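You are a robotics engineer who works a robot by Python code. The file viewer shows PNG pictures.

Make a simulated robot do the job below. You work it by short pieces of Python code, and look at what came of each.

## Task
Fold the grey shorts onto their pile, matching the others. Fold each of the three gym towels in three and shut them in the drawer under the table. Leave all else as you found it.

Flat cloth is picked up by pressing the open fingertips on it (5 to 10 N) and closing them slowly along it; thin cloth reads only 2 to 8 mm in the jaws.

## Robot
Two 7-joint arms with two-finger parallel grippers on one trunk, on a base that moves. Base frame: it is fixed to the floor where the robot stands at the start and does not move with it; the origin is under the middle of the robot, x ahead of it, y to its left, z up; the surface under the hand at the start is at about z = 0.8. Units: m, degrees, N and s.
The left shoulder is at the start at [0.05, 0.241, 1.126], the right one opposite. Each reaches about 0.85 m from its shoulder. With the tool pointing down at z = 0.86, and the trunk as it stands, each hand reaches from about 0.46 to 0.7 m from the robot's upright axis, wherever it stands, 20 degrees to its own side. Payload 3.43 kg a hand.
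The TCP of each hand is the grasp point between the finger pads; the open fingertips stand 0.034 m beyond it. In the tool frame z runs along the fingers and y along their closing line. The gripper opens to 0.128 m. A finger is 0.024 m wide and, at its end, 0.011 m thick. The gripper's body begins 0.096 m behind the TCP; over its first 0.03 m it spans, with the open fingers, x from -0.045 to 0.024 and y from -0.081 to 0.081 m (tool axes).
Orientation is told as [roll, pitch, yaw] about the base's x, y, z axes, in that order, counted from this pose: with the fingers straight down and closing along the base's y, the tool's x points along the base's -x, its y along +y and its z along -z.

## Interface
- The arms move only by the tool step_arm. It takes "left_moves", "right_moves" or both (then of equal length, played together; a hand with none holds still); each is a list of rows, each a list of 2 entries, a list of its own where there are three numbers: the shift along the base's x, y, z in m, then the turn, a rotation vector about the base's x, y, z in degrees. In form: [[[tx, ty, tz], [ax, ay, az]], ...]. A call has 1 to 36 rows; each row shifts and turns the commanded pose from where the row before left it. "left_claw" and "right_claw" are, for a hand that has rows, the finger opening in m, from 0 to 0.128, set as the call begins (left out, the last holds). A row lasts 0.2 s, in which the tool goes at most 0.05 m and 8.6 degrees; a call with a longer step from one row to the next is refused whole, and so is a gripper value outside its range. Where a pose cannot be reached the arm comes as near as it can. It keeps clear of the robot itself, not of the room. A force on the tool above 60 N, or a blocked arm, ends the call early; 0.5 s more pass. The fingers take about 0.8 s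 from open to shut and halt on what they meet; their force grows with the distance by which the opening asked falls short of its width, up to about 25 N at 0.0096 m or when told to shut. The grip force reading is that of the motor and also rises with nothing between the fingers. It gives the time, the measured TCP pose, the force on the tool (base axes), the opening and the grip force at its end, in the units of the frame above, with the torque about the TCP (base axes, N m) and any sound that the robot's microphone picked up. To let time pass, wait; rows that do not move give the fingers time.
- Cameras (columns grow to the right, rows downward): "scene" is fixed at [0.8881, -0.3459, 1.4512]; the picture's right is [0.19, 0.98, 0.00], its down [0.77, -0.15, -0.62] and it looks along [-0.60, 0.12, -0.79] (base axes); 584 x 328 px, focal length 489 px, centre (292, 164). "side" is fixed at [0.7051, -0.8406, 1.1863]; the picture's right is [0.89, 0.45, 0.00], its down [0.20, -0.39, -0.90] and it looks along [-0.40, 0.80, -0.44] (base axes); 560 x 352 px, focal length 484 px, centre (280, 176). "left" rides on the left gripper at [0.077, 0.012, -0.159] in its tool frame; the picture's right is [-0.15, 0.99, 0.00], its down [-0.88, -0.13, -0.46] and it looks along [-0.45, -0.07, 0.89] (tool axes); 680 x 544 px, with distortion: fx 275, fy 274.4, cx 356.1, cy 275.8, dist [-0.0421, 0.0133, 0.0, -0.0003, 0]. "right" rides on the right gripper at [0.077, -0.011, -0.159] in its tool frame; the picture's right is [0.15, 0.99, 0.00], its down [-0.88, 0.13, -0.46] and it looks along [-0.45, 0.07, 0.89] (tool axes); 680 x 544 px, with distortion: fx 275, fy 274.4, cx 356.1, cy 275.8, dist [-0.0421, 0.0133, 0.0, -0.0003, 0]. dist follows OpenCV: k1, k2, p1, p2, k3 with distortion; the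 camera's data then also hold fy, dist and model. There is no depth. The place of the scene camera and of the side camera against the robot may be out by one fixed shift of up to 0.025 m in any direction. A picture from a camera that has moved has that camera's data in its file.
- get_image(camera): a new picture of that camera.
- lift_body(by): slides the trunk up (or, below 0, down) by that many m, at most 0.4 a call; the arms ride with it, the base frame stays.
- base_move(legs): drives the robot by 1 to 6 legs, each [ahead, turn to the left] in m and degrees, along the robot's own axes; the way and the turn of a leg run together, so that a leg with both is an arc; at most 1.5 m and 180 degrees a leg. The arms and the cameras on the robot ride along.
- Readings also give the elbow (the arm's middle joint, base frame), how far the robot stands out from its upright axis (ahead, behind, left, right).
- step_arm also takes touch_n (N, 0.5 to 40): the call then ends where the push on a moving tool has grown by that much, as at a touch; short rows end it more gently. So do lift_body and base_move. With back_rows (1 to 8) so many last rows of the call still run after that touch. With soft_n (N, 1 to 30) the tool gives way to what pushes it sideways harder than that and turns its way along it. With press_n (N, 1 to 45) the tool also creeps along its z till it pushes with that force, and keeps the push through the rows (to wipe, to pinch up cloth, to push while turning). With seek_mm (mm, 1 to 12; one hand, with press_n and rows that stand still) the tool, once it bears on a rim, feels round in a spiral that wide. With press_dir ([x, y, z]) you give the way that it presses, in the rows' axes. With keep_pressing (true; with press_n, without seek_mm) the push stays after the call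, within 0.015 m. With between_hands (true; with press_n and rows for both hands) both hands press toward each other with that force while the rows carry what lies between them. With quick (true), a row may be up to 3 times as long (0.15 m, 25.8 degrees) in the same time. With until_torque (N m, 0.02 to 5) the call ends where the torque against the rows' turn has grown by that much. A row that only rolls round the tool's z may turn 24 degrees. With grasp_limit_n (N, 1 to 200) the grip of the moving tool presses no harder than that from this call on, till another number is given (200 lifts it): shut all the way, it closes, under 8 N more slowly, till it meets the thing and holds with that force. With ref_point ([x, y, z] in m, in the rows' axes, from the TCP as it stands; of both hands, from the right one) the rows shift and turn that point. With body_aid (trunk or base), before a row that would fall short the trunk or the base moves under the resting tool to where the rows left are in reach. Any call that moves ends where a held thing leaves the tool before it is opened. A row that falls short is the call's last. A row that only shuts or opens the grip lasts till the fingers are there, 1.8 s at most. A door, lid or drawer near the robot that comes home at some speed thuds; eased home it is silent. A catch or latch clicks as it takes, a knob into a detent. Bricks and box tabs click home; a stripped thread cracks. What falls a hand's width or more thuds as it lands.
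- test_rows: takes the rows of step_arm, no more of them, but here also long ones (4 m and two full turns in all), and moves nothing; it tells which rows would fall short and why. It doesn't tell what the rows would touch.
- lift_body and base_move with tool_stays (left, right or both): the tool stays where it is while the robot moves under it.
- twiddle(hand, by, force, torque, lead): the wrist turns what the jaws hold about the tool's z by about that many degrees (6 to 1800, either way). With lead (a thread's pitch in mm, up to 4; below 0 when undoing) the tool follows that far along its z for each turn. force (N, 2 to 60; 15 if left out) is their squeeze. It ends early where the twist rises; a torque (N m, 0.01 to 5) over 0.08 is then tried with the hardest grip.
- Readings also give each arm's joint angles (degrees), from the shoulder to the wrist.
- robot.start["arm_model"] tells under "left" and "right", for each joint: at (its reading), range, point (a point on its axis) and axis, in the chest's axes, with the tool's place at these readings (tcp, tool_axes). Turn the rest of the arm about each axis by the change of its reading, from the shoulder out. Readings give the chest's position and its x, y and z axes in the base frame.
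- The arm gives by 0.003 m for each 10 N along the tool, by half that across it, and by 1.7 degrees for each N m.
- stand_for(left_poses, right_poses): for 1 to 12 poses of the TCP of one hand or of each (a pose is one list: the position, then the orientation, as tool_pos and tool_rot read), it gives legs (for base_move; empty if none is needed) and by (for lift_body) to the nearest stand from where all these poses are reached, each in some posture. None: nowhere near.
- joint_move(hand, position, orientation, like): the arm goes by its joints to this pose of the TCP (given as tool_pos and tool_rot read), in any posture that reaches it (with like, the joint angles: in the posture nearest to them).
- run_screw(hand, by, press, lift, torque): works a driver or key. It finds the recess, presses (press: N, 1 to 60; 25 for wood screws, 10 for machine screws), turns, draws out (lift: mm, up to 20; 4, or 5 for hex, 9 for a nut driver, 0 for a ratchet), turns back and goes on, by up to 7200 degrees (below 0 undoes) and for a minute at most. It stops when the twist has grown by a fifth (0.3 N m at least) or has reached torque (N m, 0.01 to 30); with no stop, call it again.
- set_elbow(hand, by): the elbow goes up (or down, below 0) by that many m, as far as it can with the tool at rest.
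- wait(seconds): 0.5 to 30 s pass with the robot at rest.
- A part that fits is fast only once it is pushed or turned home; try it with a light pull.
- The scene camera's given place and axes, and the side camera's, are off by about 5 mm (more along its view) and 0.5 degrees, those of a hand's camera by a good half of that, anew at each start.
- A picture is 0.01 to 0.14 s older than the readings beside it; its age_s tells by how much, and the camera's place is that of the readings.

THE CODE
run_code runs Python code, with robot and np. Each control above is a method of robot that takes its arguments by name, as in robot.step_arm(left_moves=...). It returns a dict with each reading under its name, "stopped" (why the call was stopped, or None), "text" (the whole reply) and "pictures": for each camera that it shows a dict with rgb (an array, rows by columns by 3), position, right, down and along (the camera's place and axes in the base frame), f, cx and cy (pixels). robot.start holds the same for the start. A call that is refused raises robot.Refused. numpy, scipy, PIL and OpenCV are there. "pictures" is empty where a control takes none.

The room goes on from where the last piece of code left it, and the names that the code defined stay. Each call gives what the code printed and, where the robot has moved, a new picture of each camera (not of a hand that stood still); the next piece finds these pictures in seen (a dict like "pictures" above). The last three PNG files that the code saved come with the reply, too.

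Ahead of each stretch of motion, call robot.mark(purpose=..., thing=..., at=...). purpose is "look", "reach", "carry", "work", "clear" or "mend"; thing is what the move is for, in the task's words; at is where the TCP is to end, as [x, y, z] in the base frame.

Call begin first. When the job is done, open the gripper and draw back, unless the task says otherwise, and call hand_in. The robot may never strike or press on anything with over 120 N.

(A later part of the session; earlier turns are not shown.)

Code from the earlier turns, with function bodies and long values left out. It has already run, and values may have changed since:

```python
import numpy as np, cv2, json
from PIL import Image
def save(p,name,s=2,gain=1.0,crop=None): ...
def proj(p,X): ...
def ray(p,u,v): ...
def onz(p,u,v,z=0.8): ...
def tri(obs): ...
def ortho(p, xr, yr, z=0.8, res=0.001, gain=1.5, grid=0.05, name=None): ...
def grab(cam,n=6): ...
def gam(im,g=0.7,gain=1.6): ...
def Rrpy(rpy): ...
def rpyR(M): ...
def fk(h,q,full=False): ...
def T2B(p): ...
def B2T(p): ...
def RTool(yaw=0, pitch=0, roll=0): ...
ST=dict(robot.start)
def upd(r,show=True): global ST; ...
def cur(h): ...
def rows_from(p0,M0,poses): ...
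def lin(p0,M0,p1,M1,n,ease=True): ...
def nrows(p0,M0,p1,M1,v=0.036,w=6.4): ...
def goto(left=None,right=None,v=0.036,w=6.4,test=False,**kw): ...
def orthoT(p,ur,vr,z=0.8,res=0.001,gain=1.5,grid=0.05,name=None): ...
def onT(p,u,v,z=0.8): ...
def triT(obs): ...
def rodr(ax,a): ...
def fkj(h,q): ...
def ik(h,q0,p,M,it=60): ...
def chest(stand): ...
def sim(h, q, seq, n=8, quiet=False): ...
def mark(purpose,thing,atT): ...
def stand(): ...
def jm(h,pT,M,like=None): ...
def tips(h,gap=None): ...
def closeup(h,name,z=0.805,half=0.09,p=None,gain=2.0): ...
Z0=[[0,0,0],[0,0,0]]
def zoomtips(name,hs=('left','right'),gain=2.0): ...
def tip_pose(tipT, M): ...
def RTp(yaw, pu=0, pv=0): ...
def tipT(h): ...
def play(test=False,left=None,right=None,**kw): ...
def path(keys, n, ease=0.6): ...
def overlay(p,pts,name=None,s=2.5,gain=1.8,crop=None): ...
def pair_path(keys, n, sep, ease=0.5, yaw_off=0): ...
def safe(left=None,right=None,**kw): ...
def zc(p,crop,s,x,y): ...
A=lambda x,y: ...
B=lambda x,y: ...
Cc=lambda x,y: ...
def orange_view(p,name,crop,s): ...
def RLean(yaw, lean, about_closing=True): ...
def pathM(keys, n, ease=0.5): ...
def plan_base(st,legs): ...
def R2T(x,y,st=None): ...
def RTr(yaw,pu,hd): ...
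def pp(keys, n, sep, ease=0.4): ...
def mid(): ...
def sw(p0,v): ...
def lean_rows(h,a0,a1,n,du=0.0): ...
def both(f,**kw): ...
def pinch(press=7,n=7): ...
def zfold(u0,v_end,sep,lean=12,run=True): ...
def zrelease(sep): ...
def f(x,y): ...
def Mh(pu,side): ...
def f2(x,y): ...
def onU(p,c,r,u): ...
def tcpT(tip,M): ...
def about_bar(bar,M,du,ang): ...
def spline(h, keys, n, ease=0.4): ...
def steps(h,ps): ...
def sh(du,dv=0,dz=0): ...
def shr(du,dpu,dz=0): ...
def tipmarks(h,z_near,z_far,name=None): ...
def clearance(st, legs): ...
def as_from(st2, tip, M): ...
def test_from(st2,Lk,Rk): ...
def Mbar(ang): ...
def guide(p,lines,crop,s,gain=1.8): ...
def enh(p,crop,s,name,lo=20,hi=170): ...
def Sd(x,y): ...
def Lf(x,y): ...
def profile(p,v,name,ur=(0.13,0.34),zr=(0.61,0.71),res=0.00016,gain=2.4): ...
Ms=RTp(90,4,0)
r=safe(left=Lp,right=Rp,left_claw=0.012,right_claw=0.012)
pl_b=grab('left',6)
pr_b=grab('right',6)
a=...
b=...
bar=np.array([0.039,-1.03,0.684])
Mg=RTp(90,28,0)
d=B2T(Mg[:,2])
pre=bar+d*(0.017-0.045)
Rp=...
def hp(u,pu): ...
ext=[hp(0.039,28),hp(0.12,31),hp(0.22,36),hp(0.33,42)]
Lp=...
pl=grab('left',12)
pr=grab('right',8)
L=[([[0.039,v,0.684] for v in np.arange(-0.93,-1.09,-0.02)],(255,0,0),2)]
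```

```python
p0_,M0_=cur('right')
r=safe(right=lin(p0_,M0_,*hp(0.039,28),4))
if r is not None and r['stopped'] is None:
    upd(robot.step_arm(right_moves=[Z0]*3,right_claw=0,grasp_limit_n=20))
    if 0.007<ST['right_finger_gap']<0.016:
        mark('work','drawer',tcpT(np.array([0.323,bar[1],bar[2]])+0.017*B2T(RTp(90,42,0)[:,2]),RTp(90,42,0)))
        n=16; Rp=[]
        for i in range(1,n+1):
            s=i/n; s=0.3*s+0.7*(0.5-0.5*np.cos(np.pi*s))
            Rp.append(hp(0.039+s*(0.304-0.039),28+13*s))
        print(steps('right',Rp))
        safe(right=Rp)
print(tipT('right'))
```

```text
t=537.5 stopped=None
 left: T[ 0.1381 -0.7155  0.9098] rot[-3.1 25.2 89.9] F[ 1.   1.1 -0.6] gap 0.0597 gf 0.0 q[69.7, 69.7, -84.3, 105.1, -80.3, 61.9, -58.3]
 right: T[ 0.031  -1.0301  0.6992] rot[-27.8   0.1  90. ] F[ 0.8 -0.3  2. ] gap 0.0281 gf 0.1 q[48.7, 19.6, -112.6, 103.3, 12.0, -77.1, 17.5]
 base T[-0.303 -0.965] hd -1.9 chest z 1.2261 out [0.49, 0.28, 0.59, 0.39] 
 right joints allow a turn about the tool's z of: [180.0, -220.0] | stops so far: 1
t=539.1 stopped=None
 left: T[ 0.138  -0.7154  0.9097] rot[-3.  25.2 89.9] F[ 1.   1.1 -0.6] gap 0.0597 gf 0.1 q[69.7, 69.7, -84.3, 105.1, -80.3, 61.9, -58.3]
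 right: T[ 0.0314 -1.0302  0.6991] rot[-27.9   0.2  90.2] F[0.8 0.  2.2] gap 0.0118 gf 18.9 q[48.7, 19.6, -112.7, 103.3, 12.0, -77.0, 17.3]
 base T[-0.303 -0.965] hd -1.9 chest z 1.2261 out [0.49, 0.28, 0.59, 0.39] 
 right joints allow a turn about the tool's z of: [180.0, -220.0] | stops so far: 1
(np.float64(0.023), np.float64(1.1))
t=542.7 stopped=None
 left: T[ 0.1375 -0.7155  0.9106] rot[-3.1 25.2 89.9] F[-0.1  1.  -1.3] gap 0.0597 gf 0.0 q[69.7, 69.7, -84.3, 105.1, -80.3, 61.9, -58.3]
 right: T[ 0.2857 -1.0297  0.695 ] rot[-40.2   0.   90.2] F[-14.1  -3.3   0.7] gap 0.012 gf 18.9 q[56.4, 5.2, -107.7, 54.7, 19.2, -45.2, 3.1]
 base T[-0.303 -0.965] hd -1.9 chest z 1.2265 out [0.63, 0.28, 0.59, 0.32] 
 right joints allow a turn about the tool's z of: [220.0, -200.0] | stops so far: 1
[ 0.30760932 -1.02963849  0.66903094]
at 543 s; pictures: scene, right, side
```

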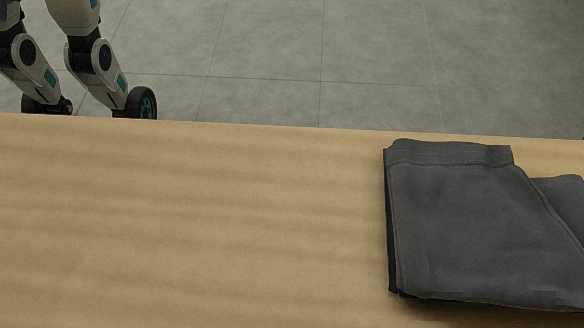

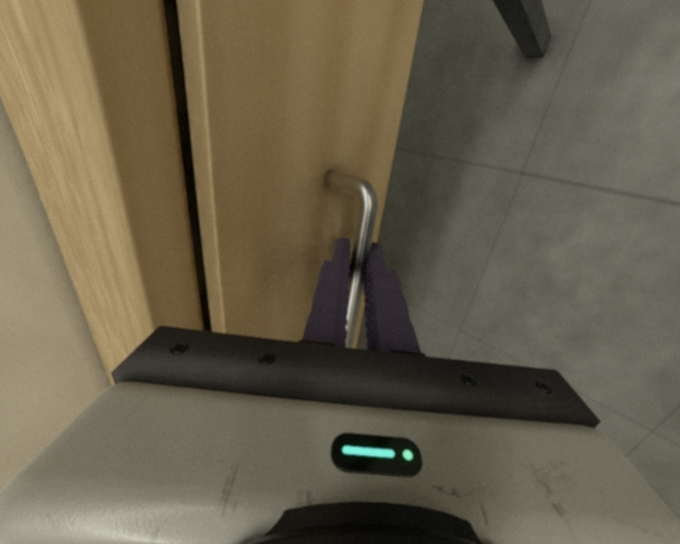

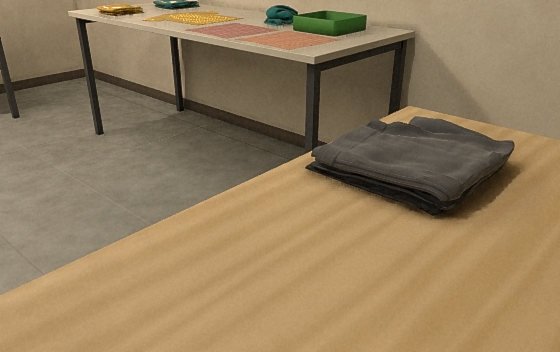

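```python
rw=[sh(0.004)]*7+[sh(0.002)]*8
upd(robot.step_arm(right_moves=rw,touch_n=10))
t_=tipT('right'); print(t_, 'bar', t_-0.017*B2T(cur('right')[1][:,2]))
```

```text
t=545.3 stopped=stopped in row 10 (right hand): the force on the tool changed by as much as was asked; the commanded pose now lies on the row's line, as far along as the tool got
 left: T[ 0.1379 -0.7154  0.9104] rot[-3.1 25.2 89.9] F[-1.   0.5 -0.8] gap 0.0597 gf 0.2 q[69.7, 69.7, -84.3, 105.1, -80.3, 61.9, -58.3]
 right: T[ 0.3143 -1.0292  0.6937] rot[-40.    0.3  90.2] F[-4.3 -2.1  3.3] gap 0.0118 gf 18.9 q[56.1, 0.7, -106.2, 43.4, 24.0, -39.6, -3.6]
 base T[-0.303 -0.965] hd -1.8 chest z 1.2266 out [0.66, 0.28, 0.59, 0.3] 
 right joints allow a turn about the tool's z of: [230.0, -190.0] | heard: thud | stops so far: 1 | stopped in row 10 (right hand): the force on the tool changed by as much as was asked; the commanded pose now lies on the row's line, as far along as the tool got
[ 0.336134   -1.0292681   0.66765485] bar [ 0.32520646 -1.02923043  0.68067742]
at 545 s; pictures: scene, right, side
```

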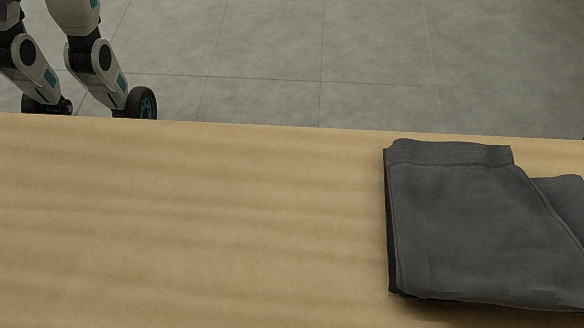

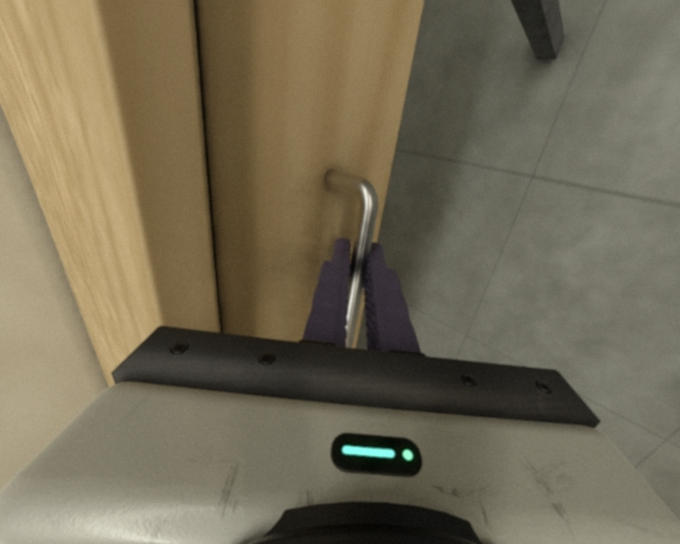

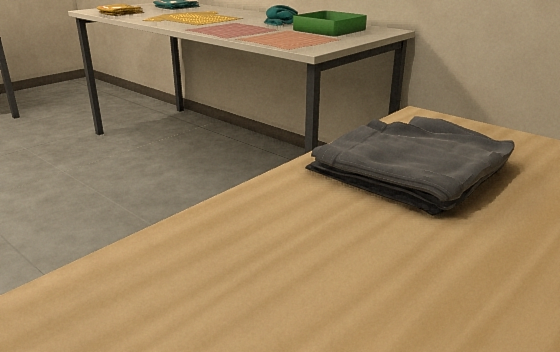

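```python
mark('clear','drawer handle',[0.12,-1.12,0.83])
upd(robot.step_arm(right_moves=[Z0]*2,right_claw=0.027,grasp_limit_n=200))
t_=tipT('right'); Mr=cur('right')[1]; d=B2T(Mr[:,2])
Rp=spline('right',[(0.5,t_-0.025*d,Mr),(1,t_-0.065*d,Mr)],4,0.0)
r=safe(right=Rp)
Rp=spline('right',[(0.5,[0.215,-1.07,0.765],RTp(90,30,0)),(1,[0.14,-1.12,0.80],RTp(90,20,0))],8,0.3)
Lp=spline('left',[(1,[0.11,-0.74,0.87],RTp(90,10,0))],8,0.4)
print(steps('left',Lp),steps('right',Rp))
safe(left=Lp,right=Rp,right_claw=0.08,left_claw=0.08)
pr=grab('right',8); pl=grab('left',8); ps=grab('scene',8); pd=grab('side',8)
orthoT(pr,(0.2,0.45),(-1.35,-0.7),0.684,0.0005,1.8,0.02,'a.png')
save(ps,'b.png',2,1.3); save(pd,'c.png',2,1.3)
```

```text
t=546.6 stopped=None
 left: T[ 0.1379 -0.7155  0.9102] rot[-3.  25.2 89.9] F[-1.3  0.6 -0.8] gap 0.0597 gf 0.1 q[69.7, 69.7, -84.3, 105.1, -80.3, 61.9, -58.3]
 right: T[ 0.3143 -1.0291  0.6938] rot[-40.    0.3  90.2] F[-0.7 -0.3  0.6] gap 0.0268 gf 0.0 q[56.2, 0.7, -106.2, 43.5, 23.9, -39.7, -3.5]
 base T[-0.303 -0.965] hd -1.9 chest z 1.2266 out [0.66, 0.28, 0.59, 0.3] 
 right joints allow a turn about the tool's z of: [230.0, -190.0] | stops so far: 1
t=547.9 stopped=None
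 left: T[ 0.1379 -0.7155  0.9101] rot[-3.  25.2 90. ] F[-1.3  0.6 -0.8] gap 0.0597 gf 0.0 q[69.6, 69.7, -84.3, 105.1, -80.2, 61.9, -58.4]
 right: T[ 0.2726 -1.0299  0.7434] rot[-40.    0.3  90.1] F[ 1.2 -0.8 -1.1] gap 0.0268 gf 0.1 q[60.4, 11.5, -105.1, 70.6, 20.3, -54.8, 2.0]
 base T[-0.303 -0.965] hd -1.9 chest z 1.2266 out [0.62, 0.28, 0.59, 0.35] 
 right joints allow a turn about the tool's z of: [220.0, -200.0] | stops so far: 1
(np.float64(0.006), np.float64(4.0)) (np.float64(0.028), np.float64(2.9))
t=550.0 stopped=None
 left: T[ 0.1039 -0.7403  0.9036] rot[-10.1   0.   90. ] F[ 0.  -0.1  0.1] gap 0.0796 gf 0.1 q[74.1, 60.3, -90.3, 123.9, -113.9, 78.8, -22.1]
 right: T[ 0.1279 -1.1191  0.832 ] rot[-20.2  -0.   90.2] F[ 0.5 -0.9  0.8] gap 0.0798 gf 0.2 q[72.4, 38.3, -103.8, 114.0, 45.5, -71.0, -4.9]
 base T[-0.303 -0.965] hd -1.8 chest z 1.2261 out [0.5, 0.28, 0.56, 0.48] 
 left joints allow a turn about the tool's z of: [150.0, -200.0] | right joints allow a turn about the tool's z of: [240.0, -190.0] | stops so far: 1
at 550 s; pictures: scene, right, left, side, a.png, b.png, c.png
```

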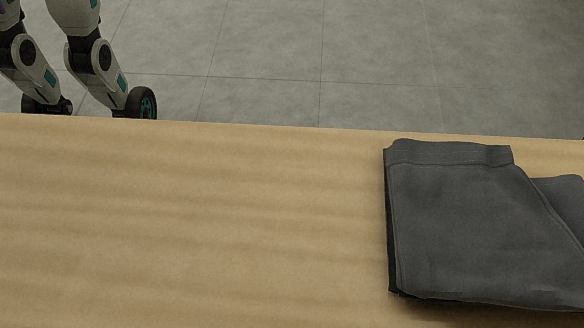

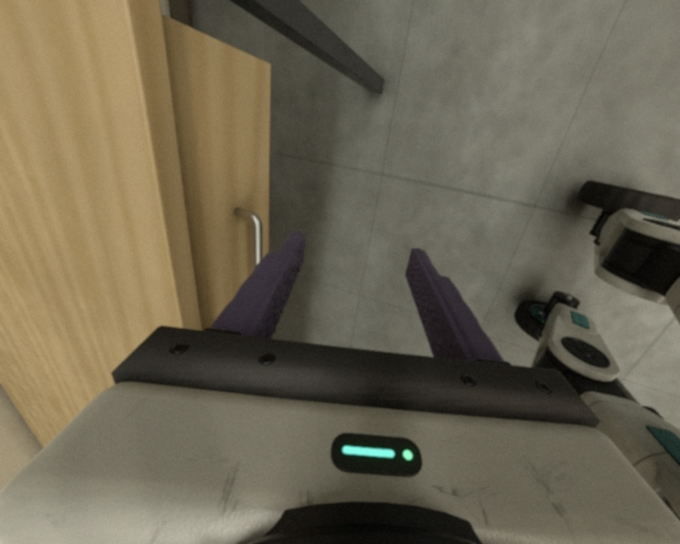

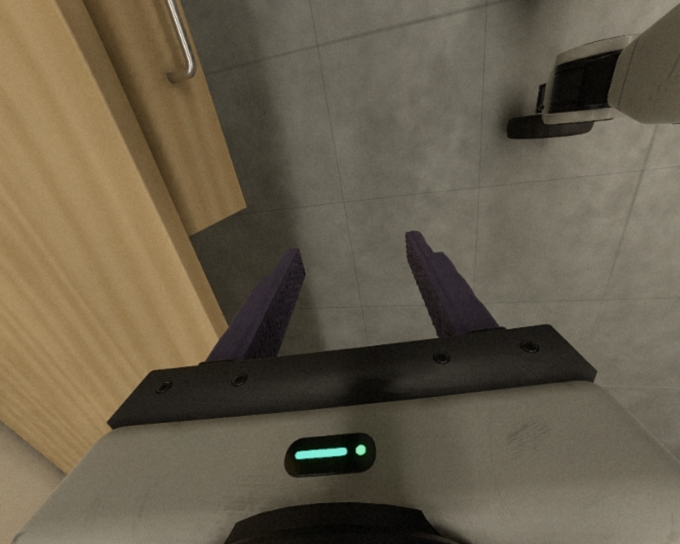

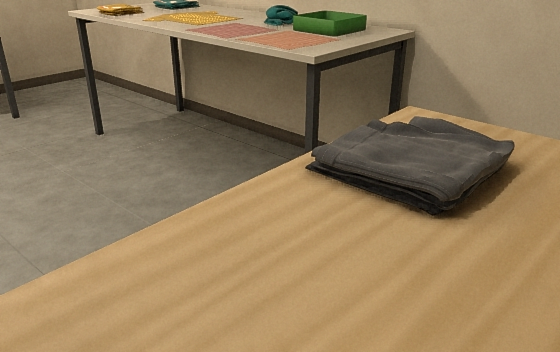

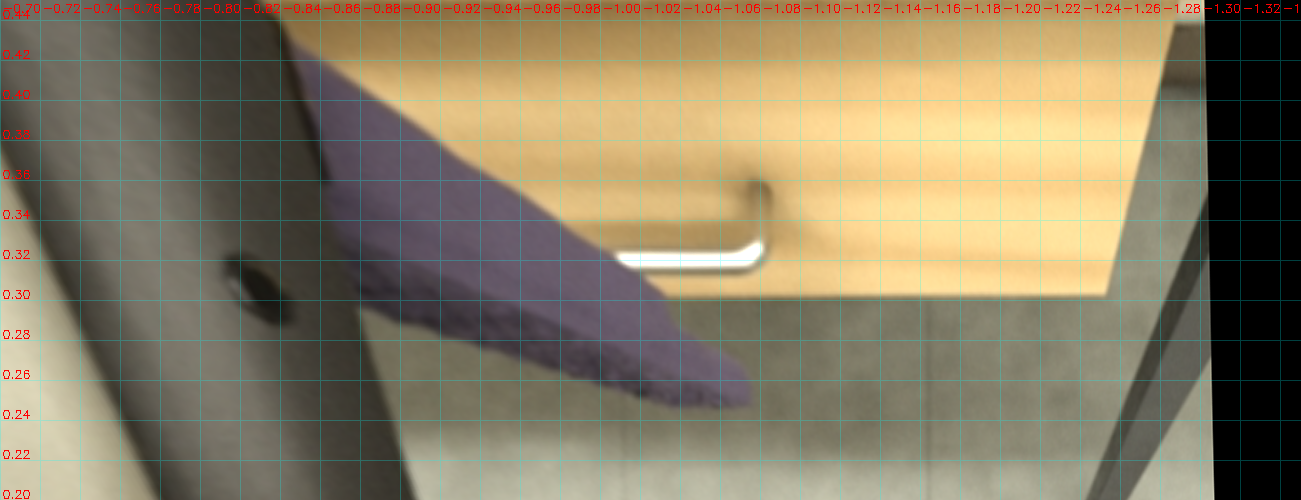

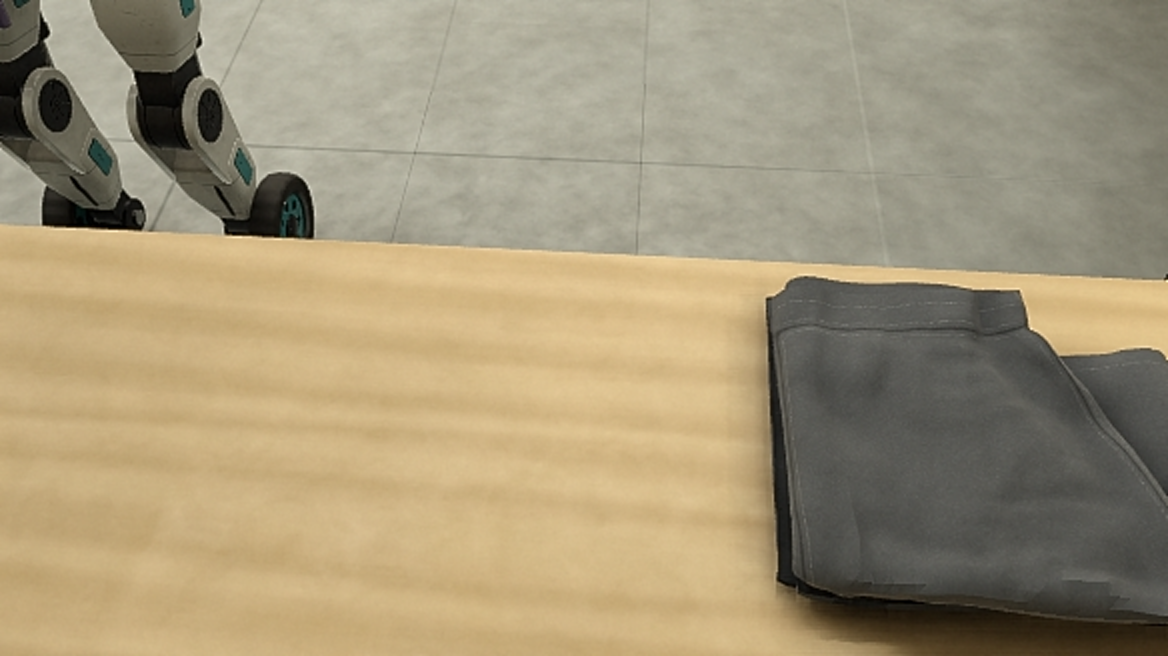

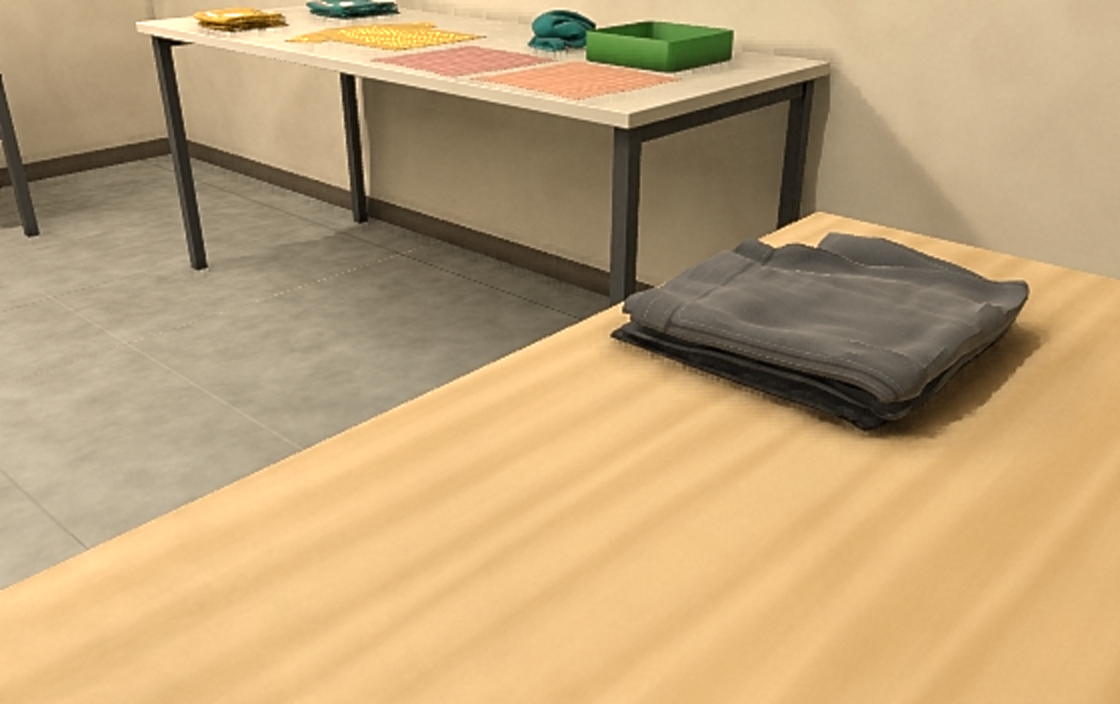

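Request:
hand_in()

```text
Handed in.
```

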